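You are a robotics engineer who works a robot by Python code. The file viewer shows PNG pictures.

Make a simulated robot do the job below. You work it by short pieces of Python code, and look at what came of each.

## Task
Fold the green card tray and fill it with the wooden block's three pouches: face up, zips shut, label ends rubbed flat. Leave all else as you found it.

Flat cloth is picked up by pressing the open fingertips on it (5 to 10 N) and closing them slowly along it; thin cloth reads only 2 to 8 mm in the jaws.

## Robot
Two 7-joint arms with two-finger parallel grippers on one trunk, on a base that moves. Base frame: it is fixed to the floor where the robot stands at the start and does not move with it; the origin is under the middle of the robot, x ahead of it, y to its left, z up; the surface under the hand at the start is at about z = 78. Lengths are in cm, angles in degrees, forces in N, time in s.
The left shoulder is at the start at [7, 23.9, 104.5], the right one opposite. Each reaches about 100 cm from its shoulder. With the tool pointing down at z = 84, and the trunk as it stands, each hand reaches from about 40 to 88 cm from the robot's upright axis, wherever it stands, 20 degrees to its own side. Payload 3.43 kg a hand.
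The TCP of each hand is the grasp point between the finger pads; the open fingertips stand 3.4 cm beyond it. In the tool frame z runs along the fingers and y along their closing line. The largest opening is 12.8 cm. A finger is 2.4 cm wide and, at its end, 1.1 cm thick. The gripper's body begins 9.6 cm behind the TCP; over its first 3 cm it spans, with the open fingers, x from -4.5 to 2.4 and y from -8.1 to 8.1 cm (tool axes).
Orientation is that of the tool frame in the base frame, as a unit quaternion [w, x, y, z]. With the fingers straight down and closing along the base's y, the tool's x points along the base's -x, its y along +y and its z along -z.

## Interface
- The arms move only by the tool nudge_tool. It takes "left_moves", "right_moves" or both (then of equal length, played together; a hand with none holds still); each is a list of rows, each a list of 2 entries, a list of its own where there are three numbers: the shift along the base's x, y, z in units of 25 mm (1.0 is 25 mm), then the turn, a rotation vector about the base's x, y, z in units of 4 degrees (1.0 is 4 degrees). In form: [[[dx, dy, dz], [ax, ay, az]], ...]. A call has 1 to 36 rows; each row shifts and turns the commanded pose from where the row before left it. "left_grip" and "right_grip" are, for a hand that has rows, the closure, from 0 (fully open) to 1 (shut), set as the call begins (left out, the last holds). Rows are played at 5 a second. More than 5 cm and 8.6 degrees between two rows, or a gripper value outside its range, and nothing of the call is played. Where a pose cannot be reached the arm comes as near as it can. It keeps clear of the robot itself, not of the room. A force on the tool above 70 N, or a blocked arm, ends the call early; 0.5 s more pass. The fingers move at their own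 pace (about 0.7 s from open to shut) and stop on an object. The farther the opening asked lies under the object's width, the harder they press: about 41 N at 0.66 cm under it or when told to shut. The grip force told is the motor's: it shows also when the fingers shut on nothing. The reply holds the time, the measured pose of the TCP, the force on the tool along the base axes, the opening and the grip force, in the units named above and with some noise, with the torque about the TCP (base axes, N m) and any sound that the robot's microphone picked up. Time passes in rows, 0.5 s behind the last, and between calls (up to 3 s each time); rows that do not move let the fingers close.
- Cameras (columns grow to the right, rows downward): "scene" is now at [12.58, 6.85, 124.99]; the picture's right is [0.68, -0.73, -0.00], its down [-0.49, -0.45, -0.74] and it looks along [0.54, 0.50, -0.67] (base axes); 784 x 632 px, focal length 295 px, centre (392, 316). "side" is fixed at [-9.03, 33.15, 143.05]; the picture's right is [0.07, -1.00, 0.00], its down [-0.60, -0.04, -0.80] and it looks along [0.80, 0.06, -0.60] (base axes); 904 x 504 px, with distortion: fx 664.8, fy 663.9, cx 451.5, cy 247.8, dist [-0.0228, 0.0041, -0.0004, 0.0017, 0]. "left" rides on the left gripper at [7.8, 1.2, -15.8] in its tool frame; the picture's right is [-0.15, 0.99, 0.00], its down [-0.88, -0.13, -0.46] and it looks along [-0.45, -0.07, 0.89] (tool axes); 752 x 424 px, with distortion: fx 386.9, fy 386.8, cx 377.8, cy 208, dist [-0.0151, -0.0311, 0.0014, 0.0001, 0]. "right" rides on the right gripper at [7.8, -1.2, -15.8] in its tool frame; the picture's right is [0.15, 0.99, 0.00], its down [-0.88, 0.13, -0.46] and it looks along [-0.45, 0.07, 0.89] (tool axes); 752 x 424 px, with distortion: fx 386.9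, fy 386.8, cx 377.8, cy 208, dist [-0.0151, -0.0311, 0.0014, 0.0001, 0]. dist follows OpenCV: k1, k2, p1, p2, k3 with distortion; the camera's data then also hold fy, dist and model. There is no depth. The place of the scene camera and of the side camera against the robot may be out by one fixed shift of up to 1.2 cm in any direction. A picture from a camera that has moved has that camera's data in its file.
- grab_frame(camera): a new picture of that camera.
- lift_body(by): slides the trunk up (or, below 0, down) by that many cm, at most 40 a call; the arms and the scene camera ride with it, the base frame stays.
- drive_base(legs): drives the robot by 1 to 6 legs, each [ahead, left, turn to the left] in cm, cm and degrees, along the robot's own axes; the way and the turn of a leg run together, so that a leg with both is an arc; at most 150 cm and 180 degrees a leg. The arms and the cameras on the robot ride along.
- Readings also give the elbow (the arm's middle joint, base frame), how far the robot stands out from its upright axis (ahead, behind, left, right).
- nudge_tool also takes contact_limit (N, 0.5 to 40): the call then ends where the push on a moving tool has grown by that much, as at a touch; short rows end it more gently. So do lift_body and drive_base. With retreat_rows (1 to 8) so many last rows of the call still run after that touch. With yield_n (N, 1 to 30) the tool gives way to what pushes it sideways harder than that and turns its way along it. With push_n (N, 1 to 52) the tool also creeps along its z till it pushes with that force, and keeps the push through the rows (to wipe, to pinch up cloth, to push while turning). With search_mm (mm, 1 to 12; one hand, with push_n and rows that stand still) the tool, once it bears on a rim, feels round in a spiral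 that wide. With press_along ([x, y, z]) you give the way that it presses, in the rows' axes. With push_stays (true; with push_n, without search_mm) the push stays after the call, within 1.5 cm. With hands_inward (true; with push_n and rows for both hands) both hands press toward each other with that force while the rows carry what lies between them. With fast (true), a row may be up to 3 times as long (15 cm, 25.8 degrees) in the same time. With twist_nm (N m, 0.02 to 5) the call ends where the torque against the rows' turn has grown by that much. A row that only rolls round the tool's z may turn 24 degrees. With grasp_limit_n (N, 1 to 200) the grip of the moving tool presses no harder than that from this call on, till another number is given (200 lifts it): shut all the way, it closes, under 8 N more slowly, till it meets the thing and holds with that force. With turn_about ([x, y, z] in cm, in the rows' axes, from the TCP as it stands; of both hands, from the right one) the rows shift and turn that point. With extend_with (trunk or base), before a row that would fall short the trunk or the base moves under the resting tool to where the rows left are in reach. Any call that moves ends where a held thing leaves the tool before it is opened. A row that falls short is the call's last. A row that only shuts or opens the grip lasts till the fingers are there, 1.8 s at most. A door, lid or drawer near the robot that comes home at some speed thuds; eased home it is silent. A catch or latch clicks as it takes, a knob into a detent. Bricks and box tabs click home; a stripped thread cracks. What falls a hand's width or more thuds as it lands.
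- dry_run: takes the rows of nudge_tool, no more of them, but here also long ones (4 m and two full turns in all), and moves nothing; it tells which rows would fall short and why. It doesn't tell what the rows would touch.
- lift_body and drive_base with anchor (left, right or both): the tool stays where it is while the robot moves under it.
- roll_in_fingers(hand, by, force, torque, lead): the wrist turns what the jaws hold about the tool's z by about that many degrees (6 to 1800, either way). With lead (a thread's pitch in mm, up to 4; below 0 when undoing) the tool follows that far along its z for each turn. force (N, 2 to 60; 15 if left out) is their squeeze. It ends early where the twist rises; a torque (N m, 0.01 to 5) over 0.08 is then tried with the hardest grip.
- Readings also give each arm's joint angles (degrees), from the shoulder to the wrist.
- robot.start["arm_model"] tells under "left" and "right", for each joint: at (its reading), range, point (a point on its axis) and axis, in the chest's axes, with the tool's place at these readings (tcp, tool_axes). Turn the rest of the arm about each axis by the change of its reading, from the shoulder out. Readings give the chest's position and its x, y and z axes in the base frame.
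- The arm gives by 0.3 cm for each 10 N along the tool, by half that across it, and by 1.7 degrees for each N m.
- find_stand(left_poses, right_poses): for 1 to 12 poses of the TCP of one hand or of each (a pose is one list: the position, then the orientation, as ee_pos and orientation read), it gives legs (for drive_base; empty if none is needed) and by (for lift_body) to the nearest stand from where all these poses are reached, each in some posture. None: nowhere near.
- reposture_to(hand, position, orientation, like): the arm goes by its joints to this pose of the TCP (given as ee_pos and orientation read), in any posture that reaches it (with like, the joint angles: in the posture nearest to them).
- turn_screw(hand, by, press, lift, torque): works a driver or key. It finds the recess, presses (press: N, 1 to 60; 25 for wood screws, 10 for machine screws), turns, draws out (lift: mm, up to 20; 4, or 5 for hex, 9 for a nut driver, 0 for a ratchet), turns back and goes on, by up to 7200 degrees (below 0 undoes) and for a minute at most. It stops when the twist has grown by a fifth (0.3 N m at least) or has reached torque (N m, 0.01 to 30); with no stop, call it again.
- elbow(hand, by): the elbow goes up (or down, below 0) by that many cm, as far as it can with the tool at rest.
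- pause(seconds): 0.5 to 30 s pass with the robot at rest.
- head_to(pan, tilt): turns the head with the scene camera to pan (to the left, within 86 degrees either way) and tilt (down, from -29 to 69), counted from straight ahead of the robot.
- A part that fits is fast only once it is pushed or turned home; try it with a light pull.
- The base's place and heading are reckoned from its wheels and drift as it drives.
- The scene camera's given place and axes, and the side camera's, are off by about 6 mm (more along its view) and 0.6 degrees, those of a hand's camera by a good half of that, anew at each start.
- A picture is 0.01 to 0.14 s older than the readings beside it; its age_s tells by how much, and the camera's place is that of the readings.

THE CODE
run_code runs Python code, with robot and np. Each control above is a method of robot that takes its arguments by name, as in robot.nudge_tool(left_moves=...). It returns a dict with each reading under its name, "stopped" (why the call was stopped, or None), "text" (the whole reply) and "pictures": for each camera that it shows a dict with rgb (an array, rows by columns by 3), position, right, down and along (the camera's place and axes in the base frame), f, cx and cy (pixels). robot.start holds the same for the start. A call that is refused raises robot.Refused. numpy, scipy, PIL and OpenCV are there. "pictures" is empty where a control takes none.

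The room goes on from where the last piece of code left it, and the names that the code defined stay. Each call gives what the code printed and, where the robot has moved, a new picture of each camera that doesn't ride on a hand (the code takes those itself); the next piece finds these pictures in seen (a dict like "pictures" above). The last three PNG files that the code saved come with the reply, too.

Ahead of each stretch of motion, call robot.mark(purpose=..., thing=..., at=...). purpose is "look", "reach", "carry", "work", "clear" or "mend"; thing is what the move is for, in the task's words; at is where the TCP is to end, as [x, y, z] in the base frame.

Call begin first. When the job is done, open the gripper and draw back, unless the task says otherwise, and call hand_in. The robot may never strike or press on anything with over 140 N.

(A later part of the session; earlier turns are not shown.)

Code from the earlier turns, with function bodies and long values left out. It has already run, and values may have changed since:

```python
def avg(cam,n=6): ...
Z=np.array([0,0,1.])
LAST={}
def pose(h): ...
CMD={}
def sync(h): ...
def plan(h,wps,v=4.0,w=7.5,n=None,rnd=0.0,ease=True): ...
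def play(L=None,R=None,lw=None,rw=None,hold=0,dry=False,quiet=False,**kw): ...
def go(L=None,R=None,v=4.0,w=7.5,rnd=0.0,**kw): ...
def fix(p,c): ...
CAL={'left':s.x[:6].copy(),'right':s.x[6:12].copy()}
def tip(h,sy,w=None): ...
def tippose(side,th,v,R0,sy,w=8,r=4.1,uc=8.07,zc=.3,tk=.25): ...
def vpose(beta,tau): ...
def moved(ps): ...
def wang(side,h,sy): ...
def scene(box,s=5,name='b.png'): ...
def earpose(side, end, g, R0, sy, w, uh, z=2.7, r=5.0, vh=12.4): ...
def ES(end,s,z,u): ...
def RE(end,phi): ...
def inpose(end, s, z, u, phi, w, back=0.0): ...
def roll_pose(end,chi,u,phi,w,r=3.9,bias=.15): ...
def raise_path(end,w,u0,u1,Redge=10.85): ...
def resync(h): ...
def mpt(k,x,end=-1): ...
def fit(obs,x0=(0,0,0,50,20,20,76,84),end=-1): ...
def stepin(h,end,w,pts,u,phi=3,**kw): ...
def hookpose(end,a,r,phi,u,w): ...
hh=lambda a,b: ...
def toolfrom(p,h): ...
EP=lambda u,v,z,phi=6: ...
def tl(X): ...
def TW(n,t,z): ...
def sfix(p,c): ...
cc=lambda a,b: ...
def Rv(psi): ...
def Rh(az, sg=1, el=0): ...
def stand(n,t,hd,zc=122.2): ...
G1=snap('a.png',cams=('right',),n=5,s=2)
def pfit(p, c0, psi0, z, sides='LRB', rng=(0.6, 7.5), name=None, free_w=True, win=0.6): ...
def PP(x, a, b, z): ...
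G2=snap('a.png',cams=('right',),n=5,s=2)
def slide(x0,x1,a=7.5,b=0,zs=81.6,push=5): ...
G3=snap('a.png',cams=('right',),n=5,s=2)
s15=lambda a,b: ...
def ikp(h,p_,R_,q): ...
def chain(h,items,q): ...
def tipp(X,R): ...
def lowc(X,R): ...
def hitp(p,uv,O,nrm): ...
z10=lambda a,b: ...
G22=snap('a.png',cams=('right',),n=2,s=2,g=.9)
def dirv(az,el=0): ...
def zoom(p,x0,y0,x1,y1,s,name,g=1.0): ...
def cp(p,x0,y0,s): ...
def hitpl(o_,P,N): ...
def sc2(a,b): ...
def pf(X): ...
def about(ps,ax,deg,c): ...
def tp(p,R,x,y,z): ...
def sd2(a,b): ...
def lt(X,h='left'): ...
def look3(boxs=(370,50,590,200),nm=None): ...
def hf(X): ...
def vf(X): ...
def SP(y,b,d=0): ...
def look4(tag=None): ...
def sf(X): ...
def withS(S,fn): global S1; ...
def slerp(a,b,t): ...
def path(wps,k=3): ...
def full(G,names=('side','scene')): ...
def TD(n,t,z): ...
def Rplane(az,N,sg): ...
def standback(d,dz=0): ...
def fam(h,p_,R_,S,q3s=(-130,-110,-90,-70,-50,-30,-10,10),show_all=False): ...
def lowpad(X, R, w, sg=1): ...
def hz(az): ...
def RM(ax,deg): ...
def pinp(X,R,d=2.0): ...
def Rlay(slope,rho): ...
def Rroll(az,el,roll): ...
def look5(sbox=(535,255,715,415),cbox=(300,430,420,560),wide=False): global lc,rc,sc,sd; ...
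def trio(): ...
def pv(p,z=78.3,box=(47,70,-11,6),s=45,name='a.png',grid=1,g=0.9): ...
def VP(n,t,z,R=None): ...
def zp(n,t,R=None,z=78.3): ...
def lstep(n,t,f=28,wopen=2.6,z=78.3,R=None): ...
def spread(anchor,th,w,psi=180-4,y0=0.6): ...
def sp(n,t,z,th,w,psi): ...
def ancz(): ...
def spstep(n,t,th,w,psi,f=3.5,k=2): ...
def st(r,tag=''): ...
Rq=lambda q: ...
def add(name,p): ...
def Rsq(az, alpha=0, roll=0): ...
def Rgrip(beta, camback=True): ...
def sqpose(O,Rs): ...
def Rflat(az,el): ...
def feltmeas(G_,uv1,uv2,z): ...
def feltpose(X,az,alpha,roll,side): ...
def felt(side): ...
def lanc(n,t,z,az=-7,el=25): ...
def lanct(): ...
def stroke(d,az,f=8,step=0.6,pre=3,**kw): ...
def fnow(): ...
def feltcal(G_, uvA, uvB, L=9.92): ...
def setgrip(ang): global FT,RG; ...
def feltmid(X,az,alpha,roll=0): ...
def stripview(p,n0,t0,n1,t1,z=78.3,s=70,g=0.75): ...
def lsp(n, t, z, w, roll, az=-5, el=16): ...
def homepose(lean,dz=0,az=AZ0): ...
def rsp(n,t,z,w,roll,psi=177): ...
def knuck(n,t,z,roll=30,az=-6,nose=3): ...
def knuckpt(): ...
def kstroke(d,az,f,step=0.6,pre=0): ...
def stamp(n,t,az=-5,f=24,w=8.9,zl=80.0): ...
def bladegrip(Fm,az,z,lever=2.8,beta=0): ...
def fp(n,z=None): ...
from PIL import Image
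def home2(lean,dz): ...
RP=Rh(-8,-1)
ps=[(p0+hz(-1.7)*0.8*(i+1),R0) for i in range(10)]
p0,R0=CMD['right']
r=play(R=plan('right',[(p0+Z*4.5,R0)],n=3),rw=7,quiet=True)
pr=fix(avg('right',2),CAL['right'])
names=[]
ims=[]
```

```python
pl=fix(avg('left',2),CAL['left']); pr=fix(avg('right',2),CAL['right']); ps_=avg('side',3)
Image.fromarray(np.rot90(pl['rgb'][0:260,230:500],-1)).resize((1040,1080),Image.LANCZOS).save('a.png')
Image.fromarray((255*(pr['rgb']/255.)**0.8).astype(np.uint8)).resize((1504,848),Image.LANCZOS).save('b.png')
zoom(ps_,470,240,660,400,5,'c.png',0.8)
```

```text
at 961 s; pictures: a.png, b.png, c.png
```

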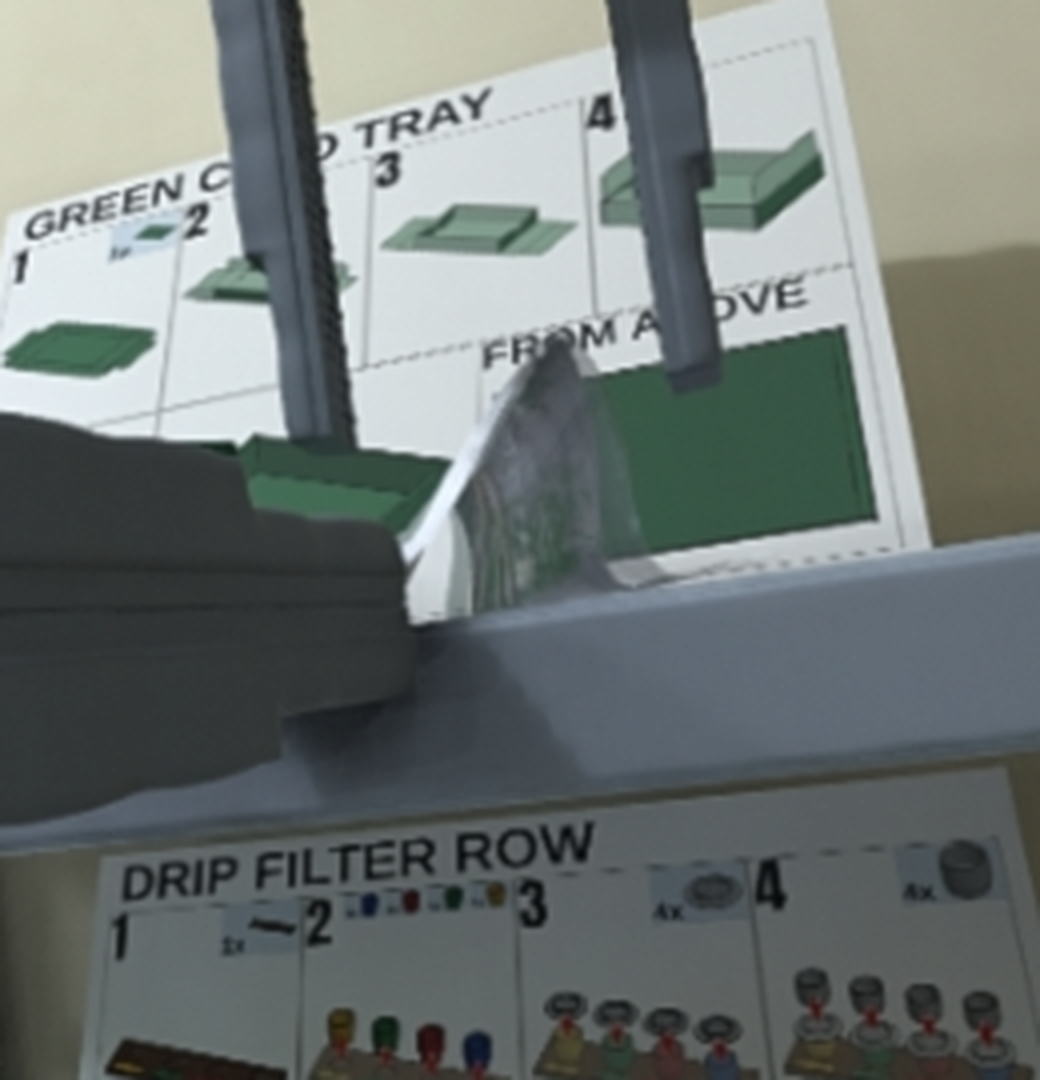

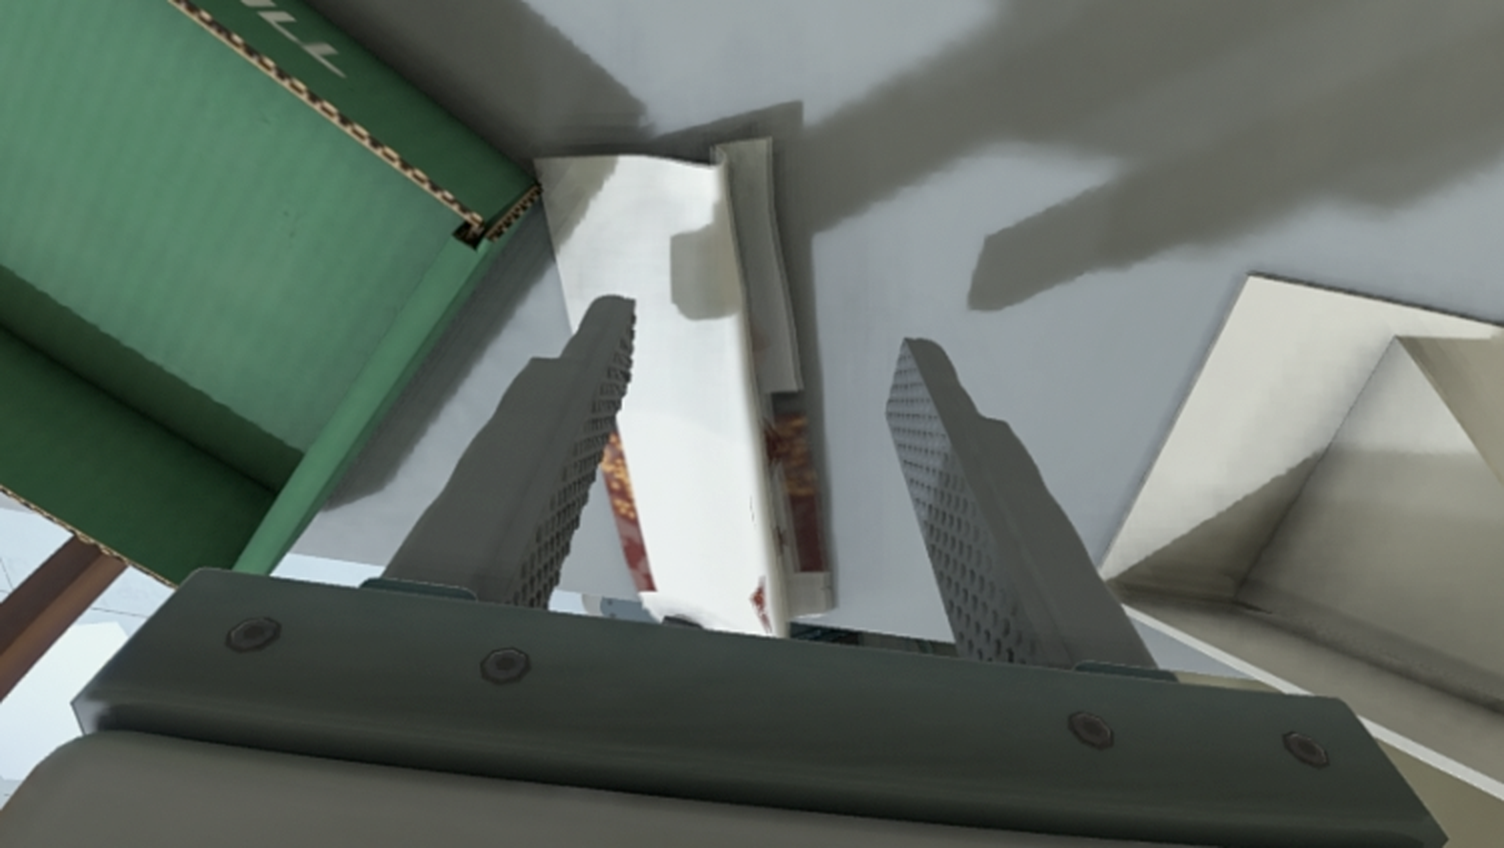

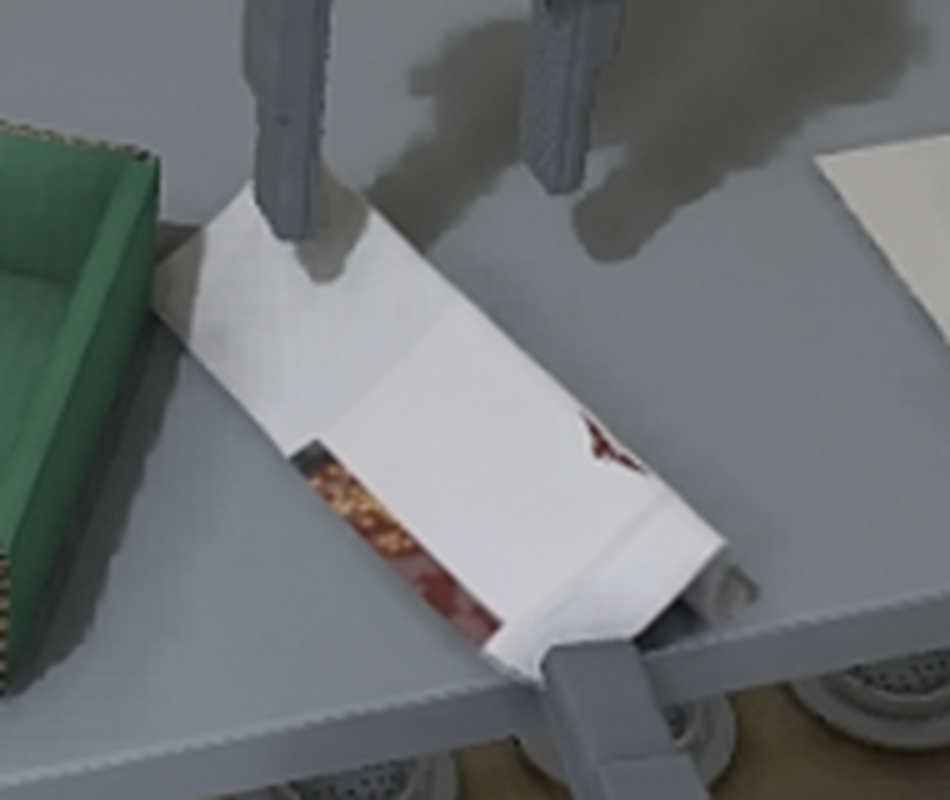

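```python
pv(pr,z=78.3,box=(52,76,-7,11),s=42,name='b.png',g=0.7)
print(tl(tip('left',0)))
```

```text
[54.17  2.71 78.22]
at 961 s; pictures: b.png
```

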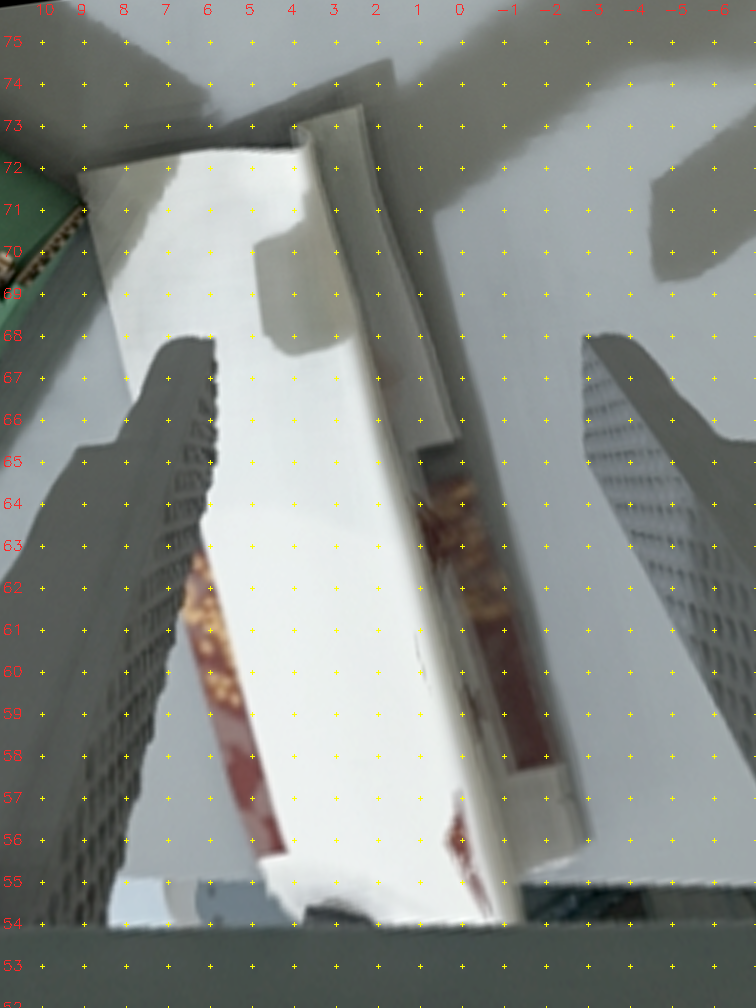

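```python
sync('right')
Bf=np.array([62.0,6.05]); az0=15.0
def pin2(Bf,az,w,z): 
    m=TW(Bf[0],Bf[1],z)+hz(az-90)*(w/2+0.55); return tipp(m,Rv(180+az))
hi=pin2(Bf,az0,4.8,82.8); lo=pin2(Bf,az0,4.8,79.3)
robot.mark(purpose='mend',thing='Flores pouch, spread the pleat flat',at=list(map(float,lo[0])))
r=play(R=plan('right',[hi],n=4),rw=4.8,quiet=True); st(r)
pr=fix(avg('right',1),CAL['right']); pv(pr,z=78.3,box=(52,72,-7,11),s=42,name='b.png',g=0.7)
```

```text
962.7 L w 0.0 g 35.6 F [-0.13  0.25 -0.7 ] | R F [-0.22 -0.03  0.2 ] T [-0.03 -0.01  0.01] [62.18  5.67 82.87] [63.43  1.03 82.87] None
at 963 s; pictures: scene, side, b.png
```

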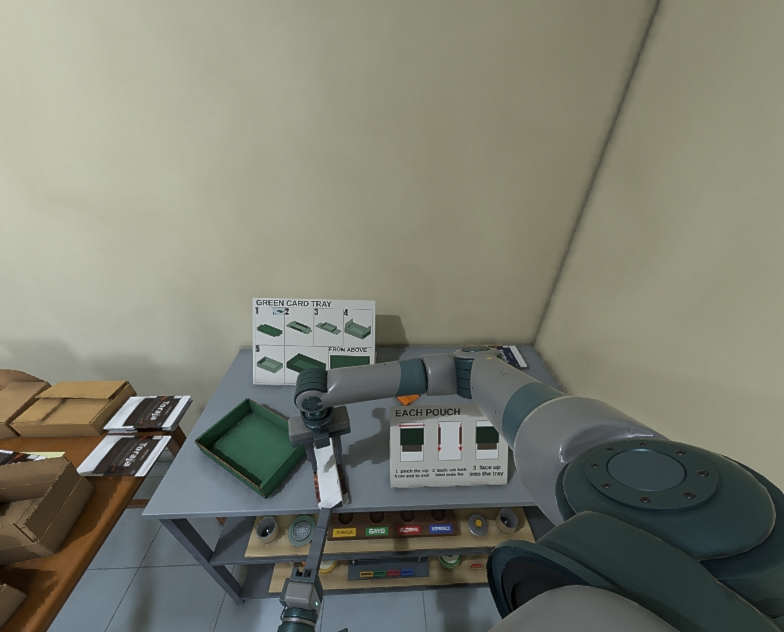

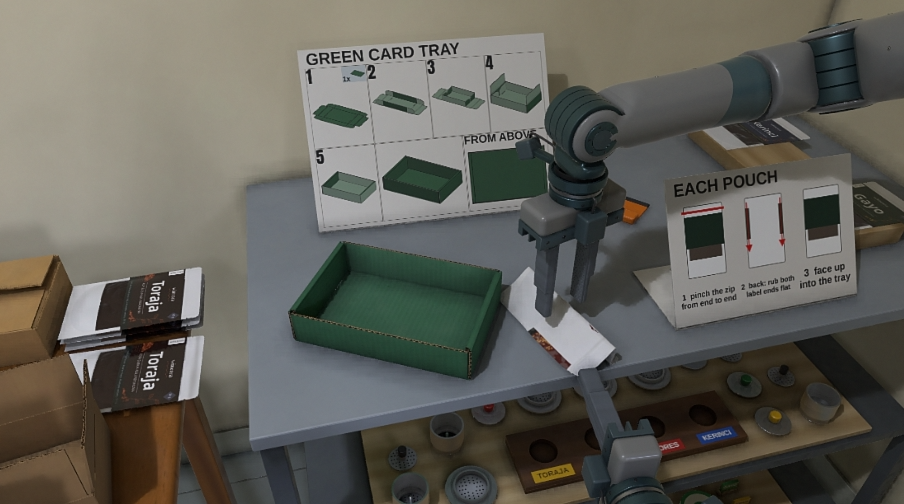

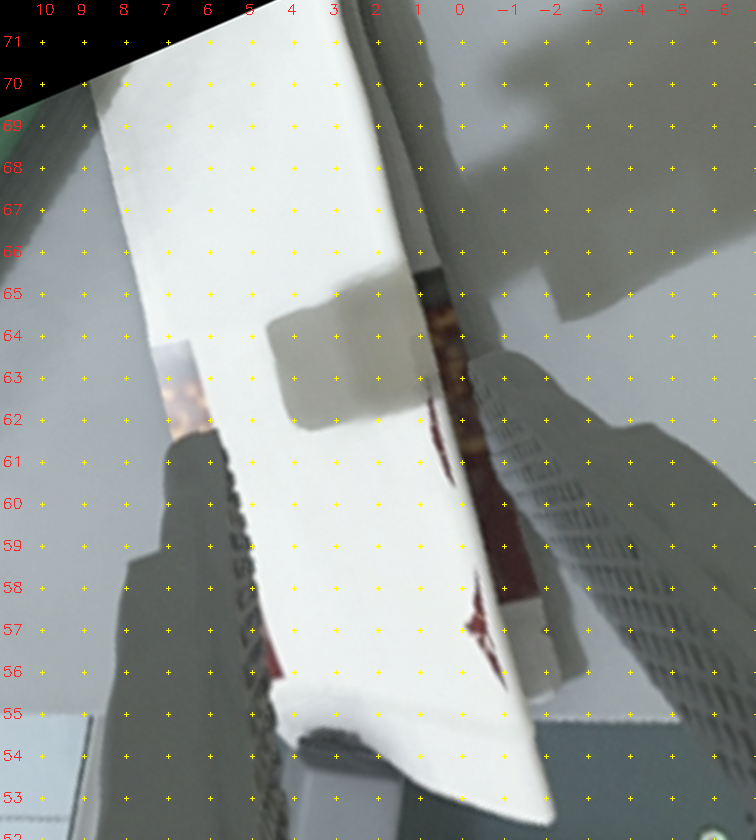

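```python
Bf=np.array([62.0,5.95])
lo=pin2(Bf,az0,5.1,79.0)
r=play(R=plan('right',[lo],n=4),rw=5.1,quiet=True); st(r)
Lb=tipp(TW(49.8,-1.5,78.42),RP)
r=play(R=[lo]*4,push_n=5,press_along=[0,0,-1],quiet=True); st(r)
r=play(L=[CMD['left']]+plan('left',[tipp(TW(50.3,2.8,78.42),RP),Lb],n=4,rnd=1.0),lw=3.0,quiet=True); st(r)
pr=fix(avg('right',1),CAL['right']); pv(pr,z=78.3,box=(52,72,-7,11),s=42,name='b.png',g=0.7)
```

```text
967.7 L w 0.0 g 36.9 F [-0.13  0.57  0.4 ] | R F [ 0.04 -0.54  0.5 ] T [-0.02 -0.   -0.02] [62.19  5.34 79.  ] [63.5   0.41 79.  ] None
 969.0 L w 0.0 g 31.7 F [-0.91 -0.23  0.6 ] | R F [-0.6  -0.23  1.1 ] T [0.01 0.01 0.02] [62.32  5.3  78.3 ] [63.62  0.37 78.3 ] None
 970.8 L w 3.0 g 0.1 F [ 0.13 -0.25  0.5 ] | R F [-0.07  0.44 -0.4 ] T [ 0.01 -0.03 -0.01] [62.27  5.34 78.35] [63.57  0.41 78.35] None
at 971 s; pictures: scene, side, b.png
```

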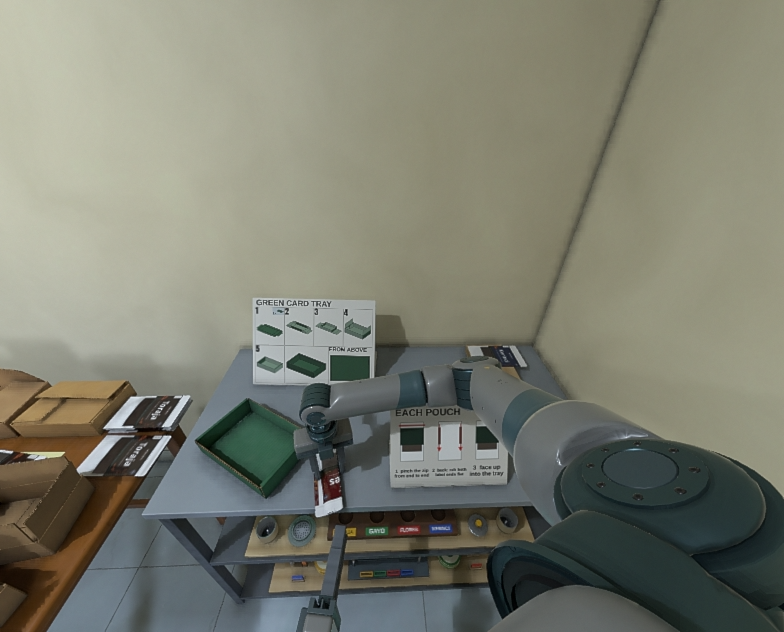

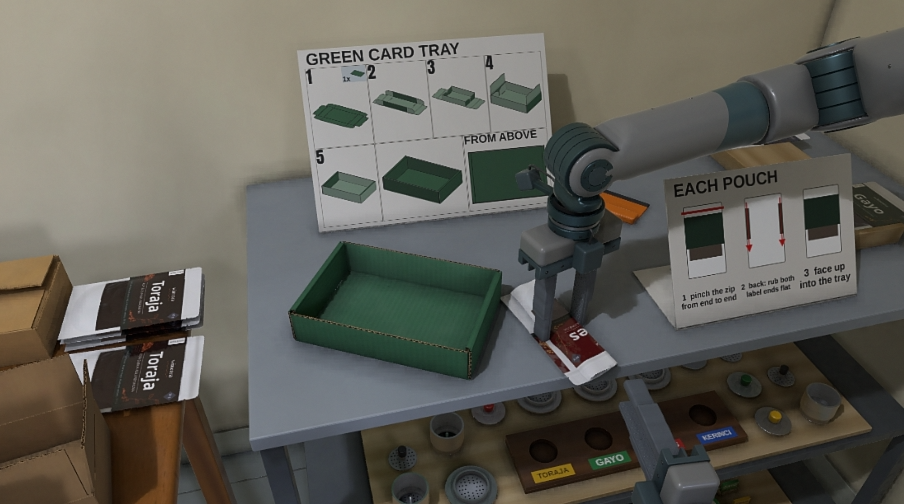

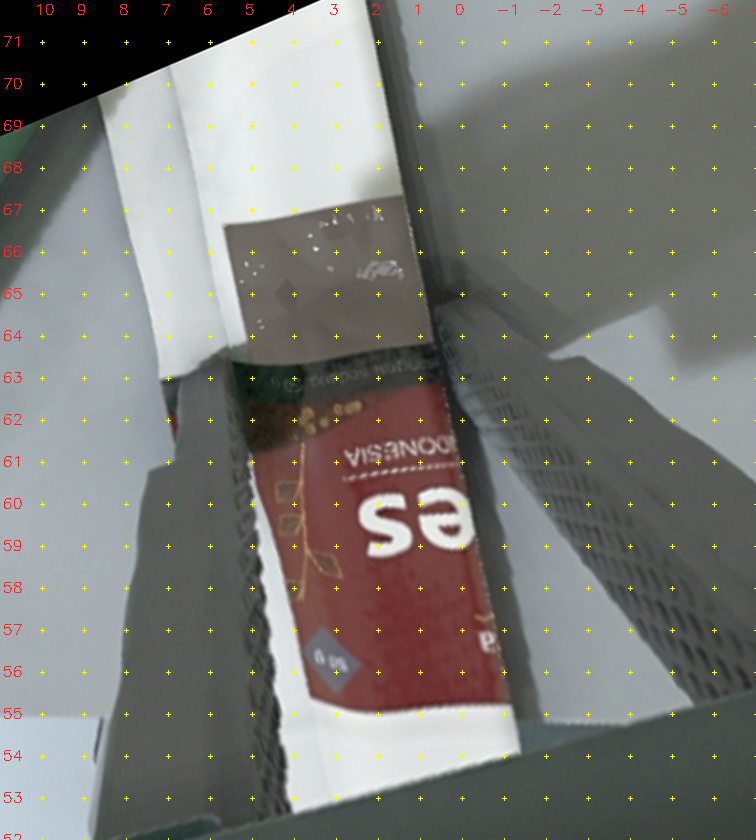

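```python
pl=fix(avg('left',2),CAL['left']); pr=fix(avg('right',1),CAL['right']); ps_=avg('side',2)
Image.fromarray(np.rot90((255*(pl['rgb'][60:330,250:470]/255.)**0.7).astype(np.uint8),-1)).resize((1215,990),Image.LANCZOS).save('a.png')
pv(pr,z=78.3,box=(50,72,-7,11),s=42,name='b.png',g=0.7)
zoom(ps_,470,240,660,400,5,'c.png',0.8)
```

```text
at 971 s; pictures: a.png, b.png, c.png
```

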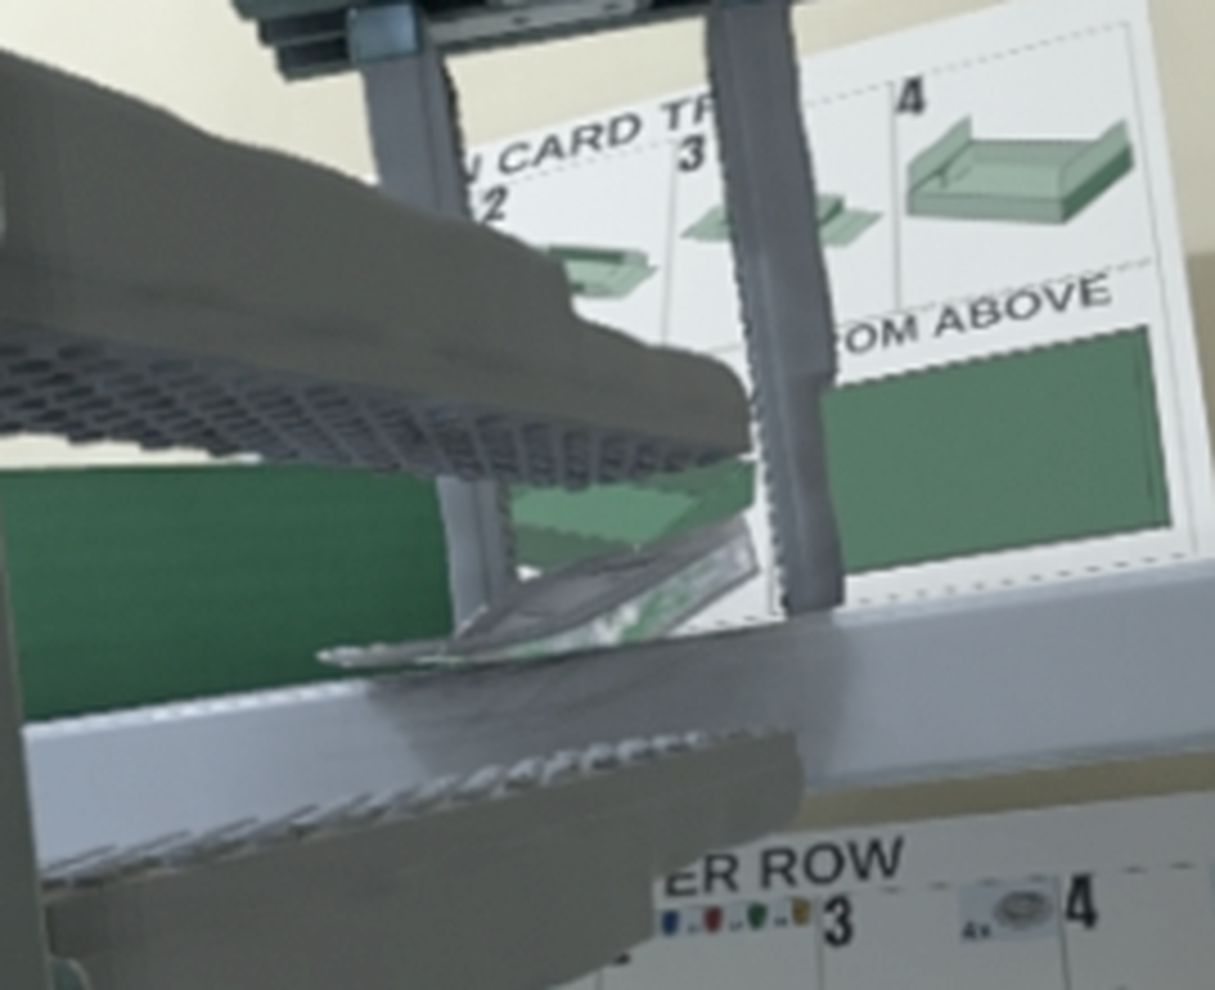

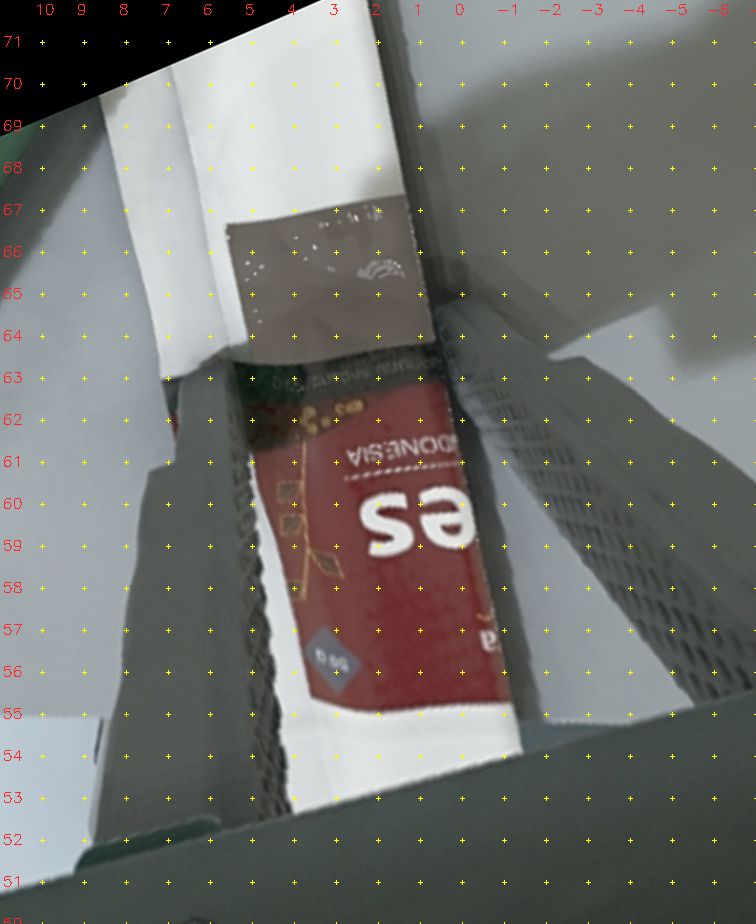

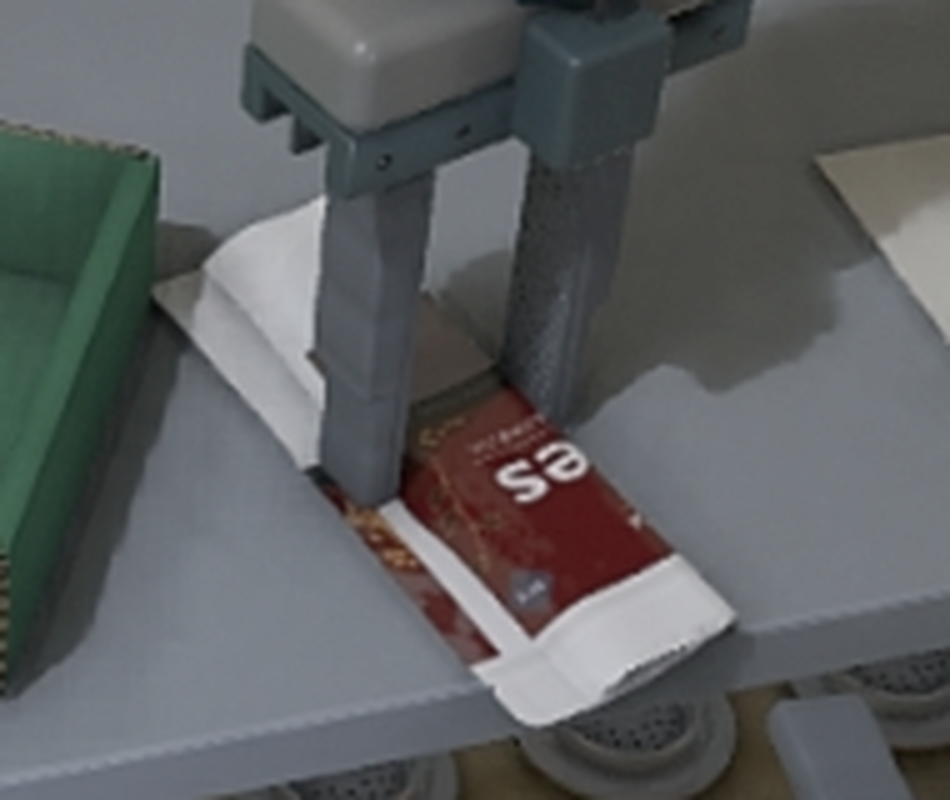

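```python
sync('right'); p0,R0=CMD['right']
az0=13.5; Bf=np.array([61.6,6.15])
def pin3(Bf,az,w,z,roll=0):
    R_=RM(hz(az),-roll)@Rv(180+az); sy=1 if (R_[:,1]@hz(az+90))>0 else -1
    return tipp(TW(Bf[0],Bf[1],z)-sy*R_[:,1]*(w/2+0.55),R_)
robot.mark(purpose='mend',thing='Flores pouch, unfold the flap',at=list(map(float,pin3(Bf,az0,1.0,78.3)[0])))
r=play(R=plan('right',[(p0+Z*2.4,R0)],n=2),quiet=True)
r=play(R=plan('right',[pin3(Bf,az0,1.0,80.6),pin3(Bf,az0,1.0,79.4)],n=4),rw=1.0,quiet=True); st(r)
pr=fix(avg('right',1),CAL['right']); pv(pr,z=78.3,box=(52,72,-7,11),s=42,name='b.png',g=0.7)
pl=fix(avg('left',1),CAL['left']); Image.fromarray(np.rot90((255*(pl['rgb'][60:330,290:450]/255.)**0.7).astype(np.uint8),-1)).resize((1080,640),Image.LANCZOS).save('a.png')
```

```text
973.5 L w 3.0 g 0.0 F [-0.54  0.59  0.3 ] | R F [-0.26  0.82  0.1 ] T [ 0.02 -0.03 -0.03] [61.62  5.61 79.33] [61.86  4.64 79.33] None
at 974 s; pictures: scene, side, b.png, a.png
```

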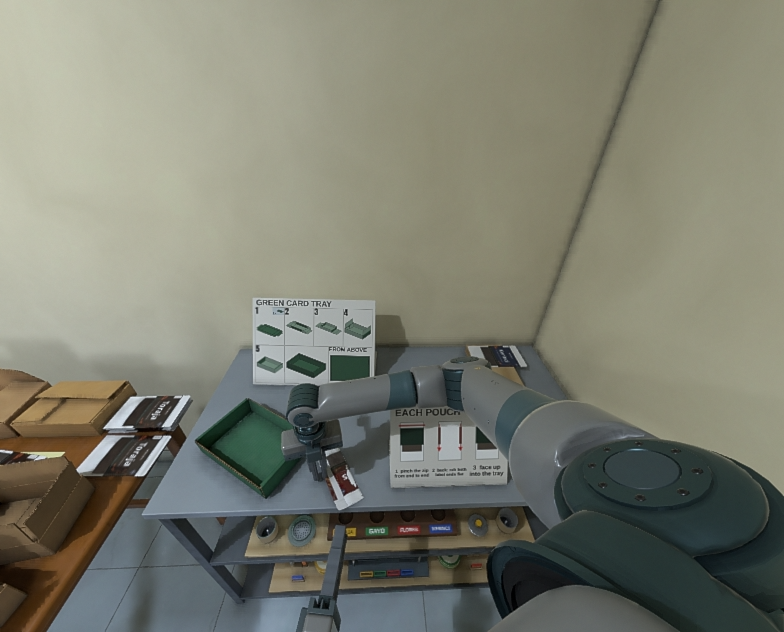

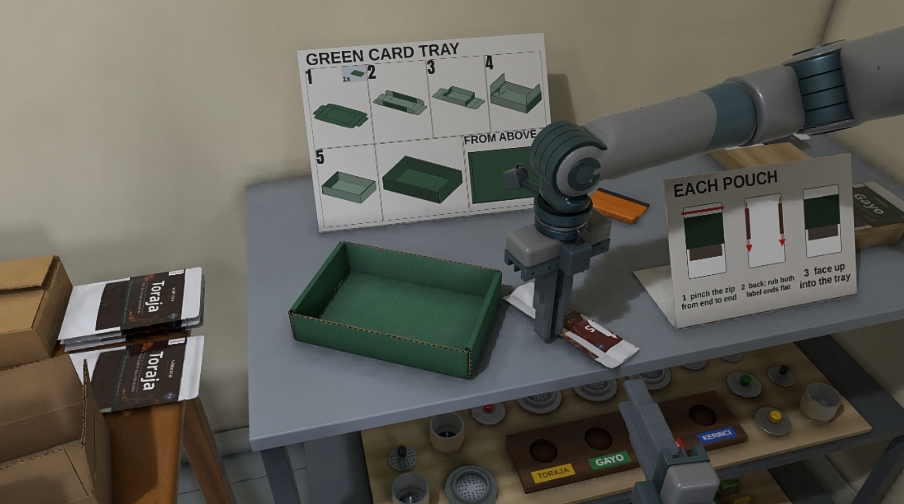

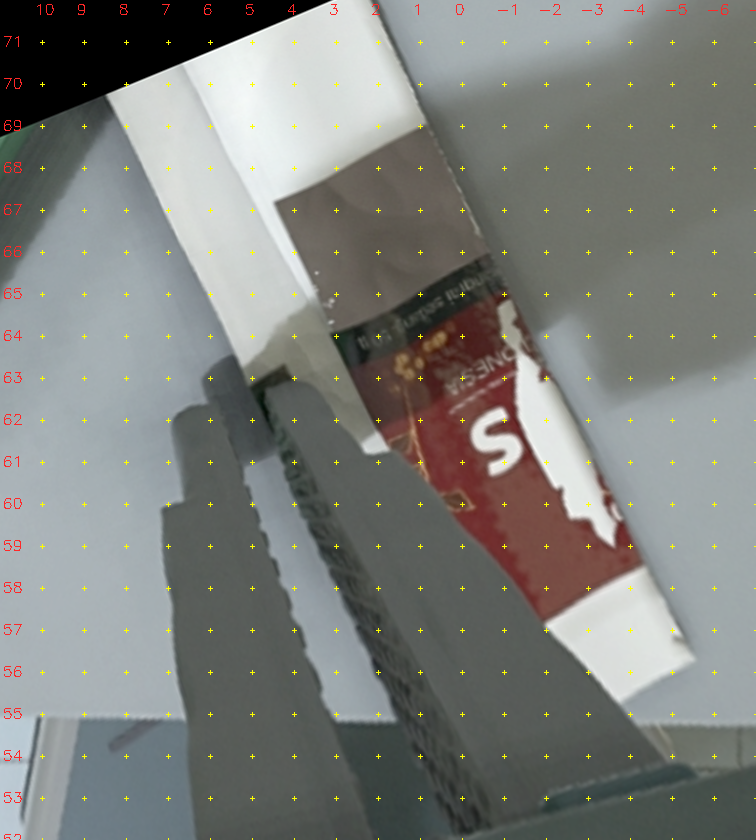

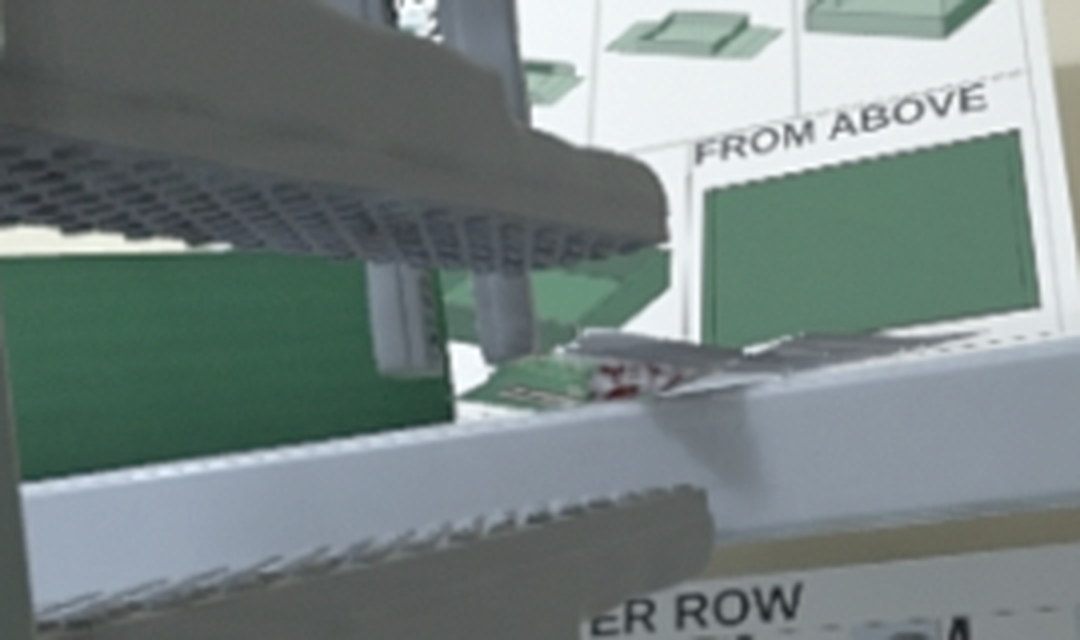

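```python
az0=26.2; Bf=np.array([62.0,4.0])
lo=pin3(Bf,az0,1.0,78.55)
robot.mark(purpose='mend',thing='Flores pouch, unfold the flap',at=list(map(float,lo[0])))
r=play(R=plan('right',[pin3(Bf,az0,1.0,79.7),lo],n=4),quiet=True); st(r)
r=play(R=[lo]*4,push_n=4,press_along=[0,0,-1],quiet=True); st(r)
pr=fix(avg('right',1),CAL['right']); pv(pr,z=78.3,box=(52,72,-9,10),s=42,name='b.png',g=0.7)
```

```text
975.3 L w 3.0 g 0.0 F [0.82 0.26 0.6 ] | R F [1.01 0.2  0.2 ] T [-0.   -0.01  0.01] [62.22  3.41 78.47] [62.66  2.51 78.47] None
 976.5 L w 3.0 g 0.1 F [-0.98 -0.11  0.8 ] | R F [-0.18 -0.89  6.  ] T [-0.08 -0.04  0.03] [62.3   3.42 78.19] [62.74  2.52 78.19] None
at 977 s; pictures: scene, side, b.png
```

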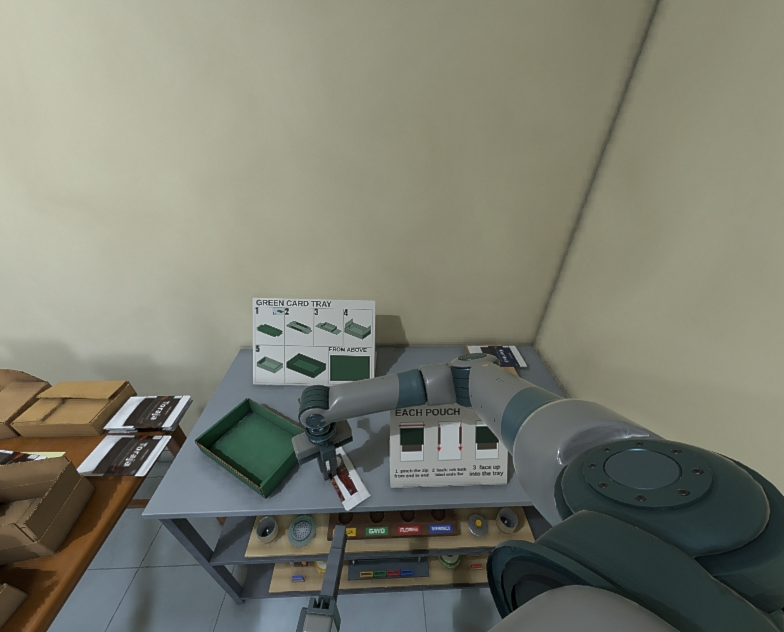

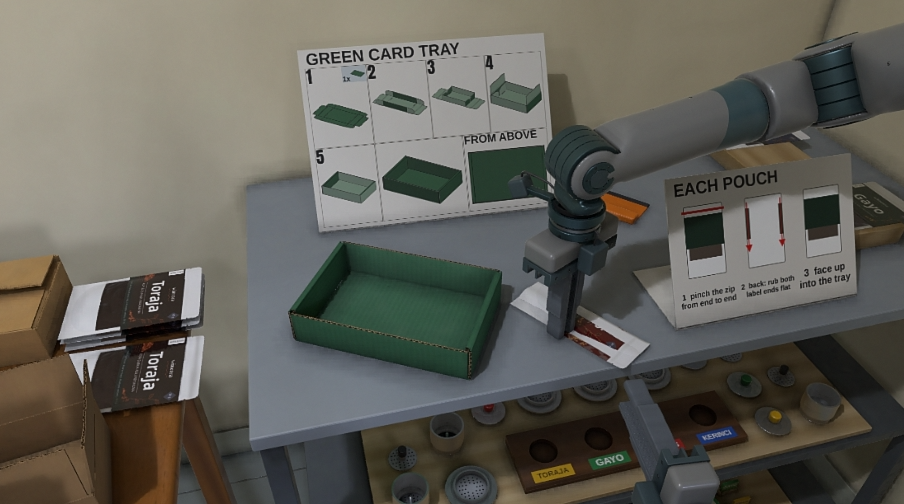

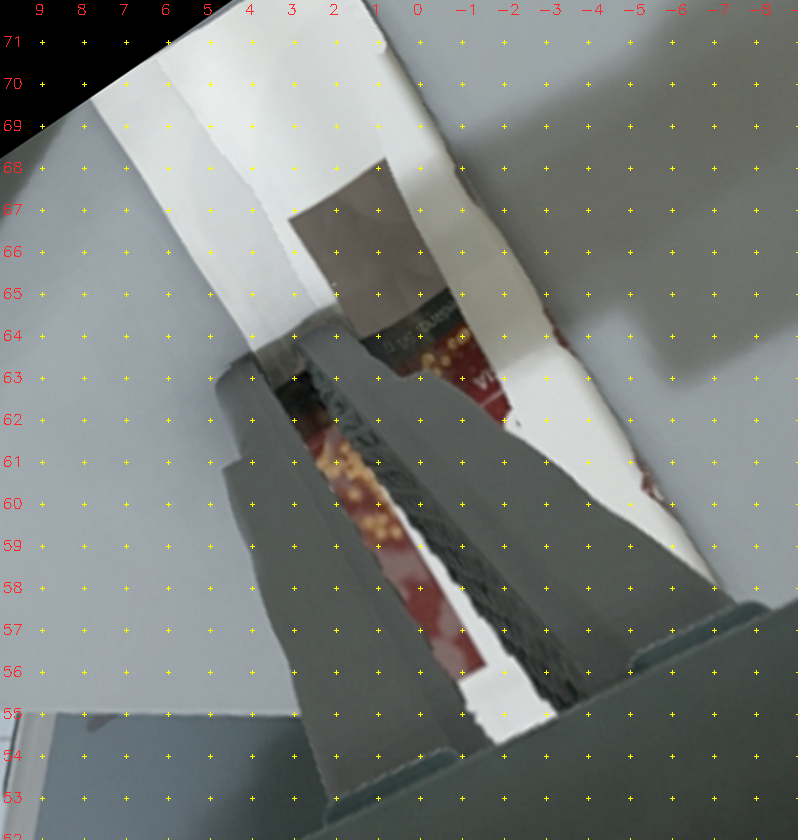

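```python
az0=32.0; Bf=np.array([61.85,2.25])
sync('right'); p0,R0=CMD['right']
lo=pin3(Bf,az0,1.0,78.28)
robot.mark(purpose='mend',thing='Flores pouch, unfold the flap',at=list(map(float,pin3(Bf,az0,10,78.2)[0])))
r=play(R=[(p0+Z*0.9,R0),(lo[0]+Z*0.9,lo[1]),(lo[0]+Z*0.3,lo[1]),lo],quiet=True); st(r)
r=play(R=[lo]*2,push_n=4,press_along=[0,0,-1],quiet=True); st(r)
pr=fix(avg('right',1),CAL['right']); pv(pr,z=78.3,box=(52,72,-11,9),s=36,name='a.png',g=0.7)
def spread(w0,w1,az,dz=0):
    p0,R0=CMD['right']; ps=(p0+hz(az-90)*(w1-w0)/2+Z*dz,R0)
    r=play(R=[ps],rw=w1,quiet=True); print('w',r['right_gripper_width'],'F',tl(r['right_contact_force']),tl(tip('right',-1)),tl(tip('right',1))); return r
r=spread(1.0,2.2,az0); r=spread(2.2,3.4,az0)
pr=fix(avg('right',1),CAL['right']); pv(pr,z=78.3,box=(52,72,-11,9),s=36,name='b.png',g=0.7)
```

```text
978.4 L w 3.0 g 0.1 F [-0.66 -0.42  0.1 ] | R F [-0.09 -0.29  3.5 ] T [-0.08 -0.07  0.01] [62.16  1.74 78.29] [62.7   0.9  78.29] None
 979.1 L w 3.0 g 0.1 F [-0.16  0.16  0.2 ] | R F [-0.88 -0.77  4.3 ] T [-0.04 -0.05 -0.01] [62.17  1.74 78.28] [62.7   0.89 78.28] None
w 2.19 F [-0.45  0.25  2.8 ] [62.21  1.76 78.15] [63.38 -0.09 78.15]
w 3.41 F [0.4  0.92 2.2 ] [62.27  1.78 78.27] [64.1  -1.1  78.25]
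at 982 s; pictures: scene, side, a.png, b.png
```

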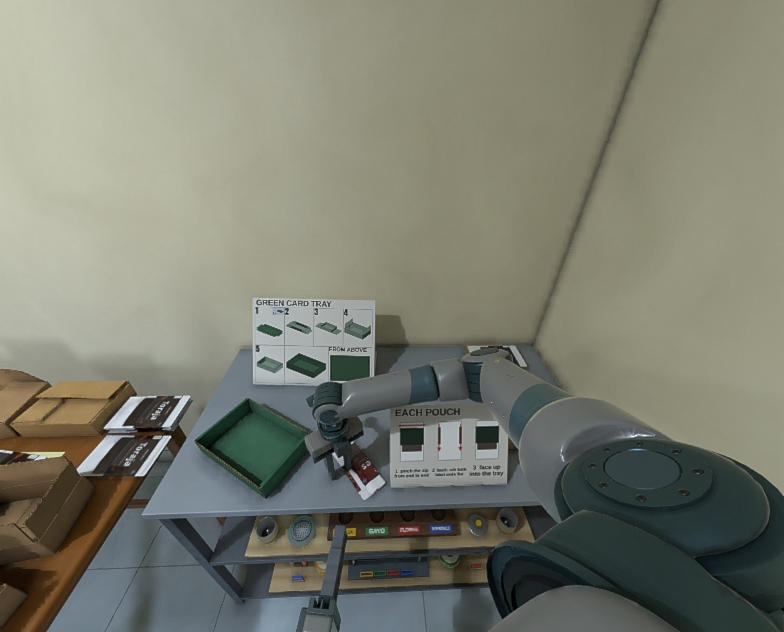

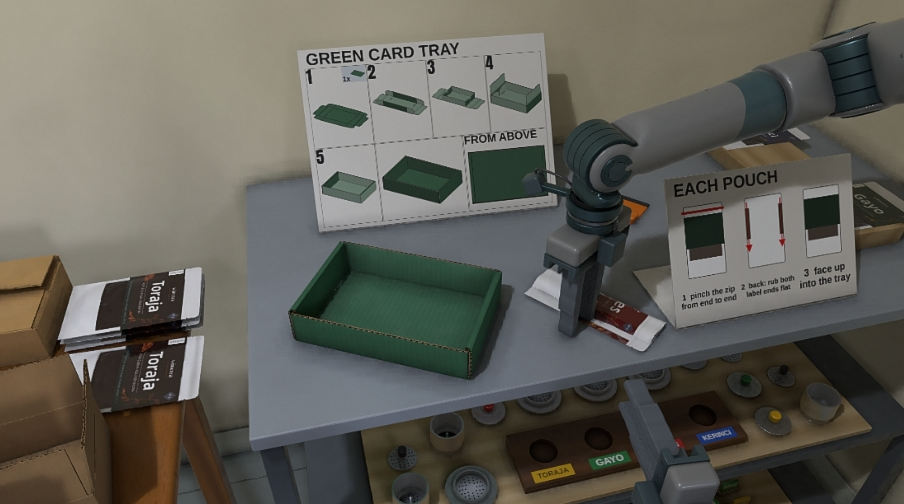

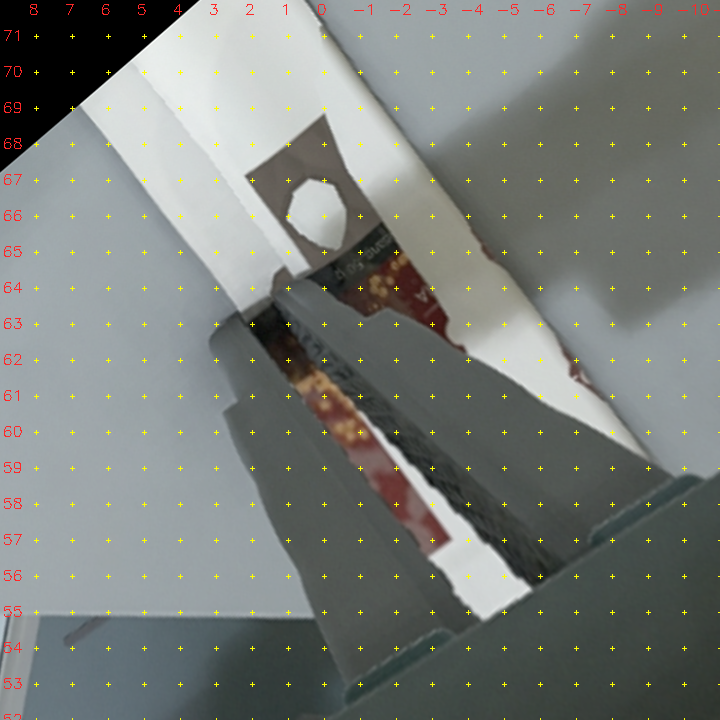

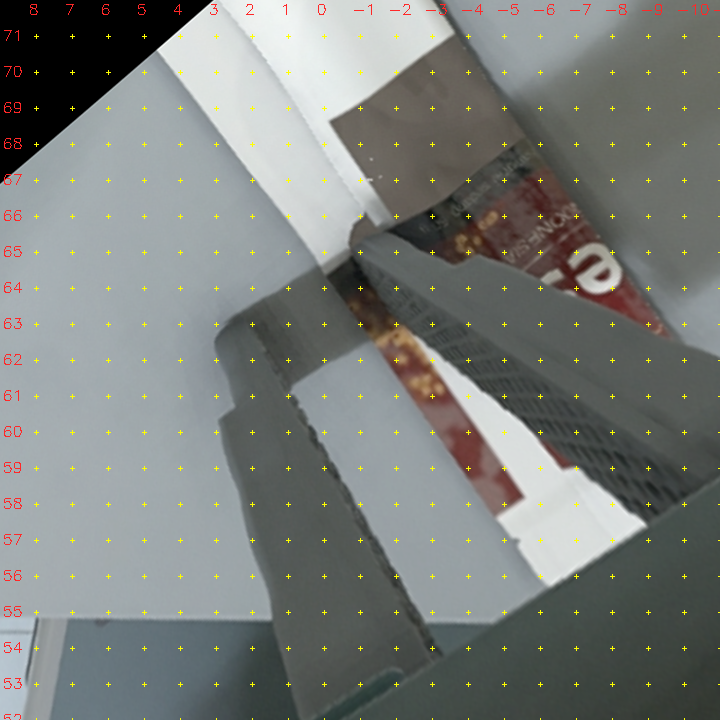

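```python
sync('right'); p0,R0=CMD['right']
Af=tip('right',1)+R0[:,1]*0.55; print('A finger',tl(Af))
# pouch yaw now about 36.5; turn by -36.5 about the pinning finger and take it to (61.3,2.9)
tg=about((p0,R0),Z,-36.5,Af); tg=(tg[0]+TW(61.3,2.9,Af[2])-Af,tg[1])
RLd=Rh(-3,-1,40)
def ldrag(n,t,z): return tipp(TW(n,t,z)-RLd[:,1]*1.0,RLd)
PRd=plan('right',[tg],v=1.0,w=4.5); n=len(PRd)
wl=[tipp(TW(49.8,-1.5,82.5),Rh(-6,-1,15)),ldrag(56,-1.0,83),ldrag(61.2,0.3,80.6)]
chain('left',path([CMD['left']]+wl,1),np.array(LAST['left_joint angles']))
robot.mark(purpose='mend',thing='Flores pouch, unfold the flap',at=list(map(float,tg[0])))
r=play(R=PRd,push_n=3.5,press_along=[0,0,-1],quiet=True); st(r)
r=go(L=wl,rnd=2.0,lw=0,quiet=True); st(r); print(tl(tip('left',0)+pose('left')[1][:,1]*1.0))
pr=fix(avg('right',1),CAL['right']); pv(pr,z=78.3,box=(50,70,-11,9),s=40,name='b.png',g=0.7)
```

```text
A finger [64.4  -1.56 78.25]
0.1      [ 23.  19. -95. 105. 126.  52.  -5.] e 0.00 mg 37 elbow [ 5. 29. 95.] wrist [24.  1. 89.]
1.1      [ -4. -10. -45. 107. 163.  61. -84.] e 1.57 mg 0 elbow [ 3.  3. 92.] wrist [ 36.  -2. 101.]
2.1      [ -3. -19. -36.  95. 163.  54. -94.] e 2.13 mg 0 elbow [ 8. -1. 94.] wrist [41. -1. 99.]
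 985.1 L w 3.0 g 0.1 F [-0.06  0.13 -0.8 ] | R F [ 1.92 -1.88  4.1 ] T [-0.15 -0.06  0.05] [61.46  6.74 78.15] [61.22  3.29 78.17] None
 989.8 L w 0.0 g 25.0 F [0.66 0.42 0.2 ] | R F [ 0.8  -0.78  3.7 ] T [-0.09 -0.03  0.02] [61.5   6.86 78.15] [61.26  3.44 78.17] None
[60.88  0.44 80.44]
at 990 s; pictures: scene, side, b.png
```

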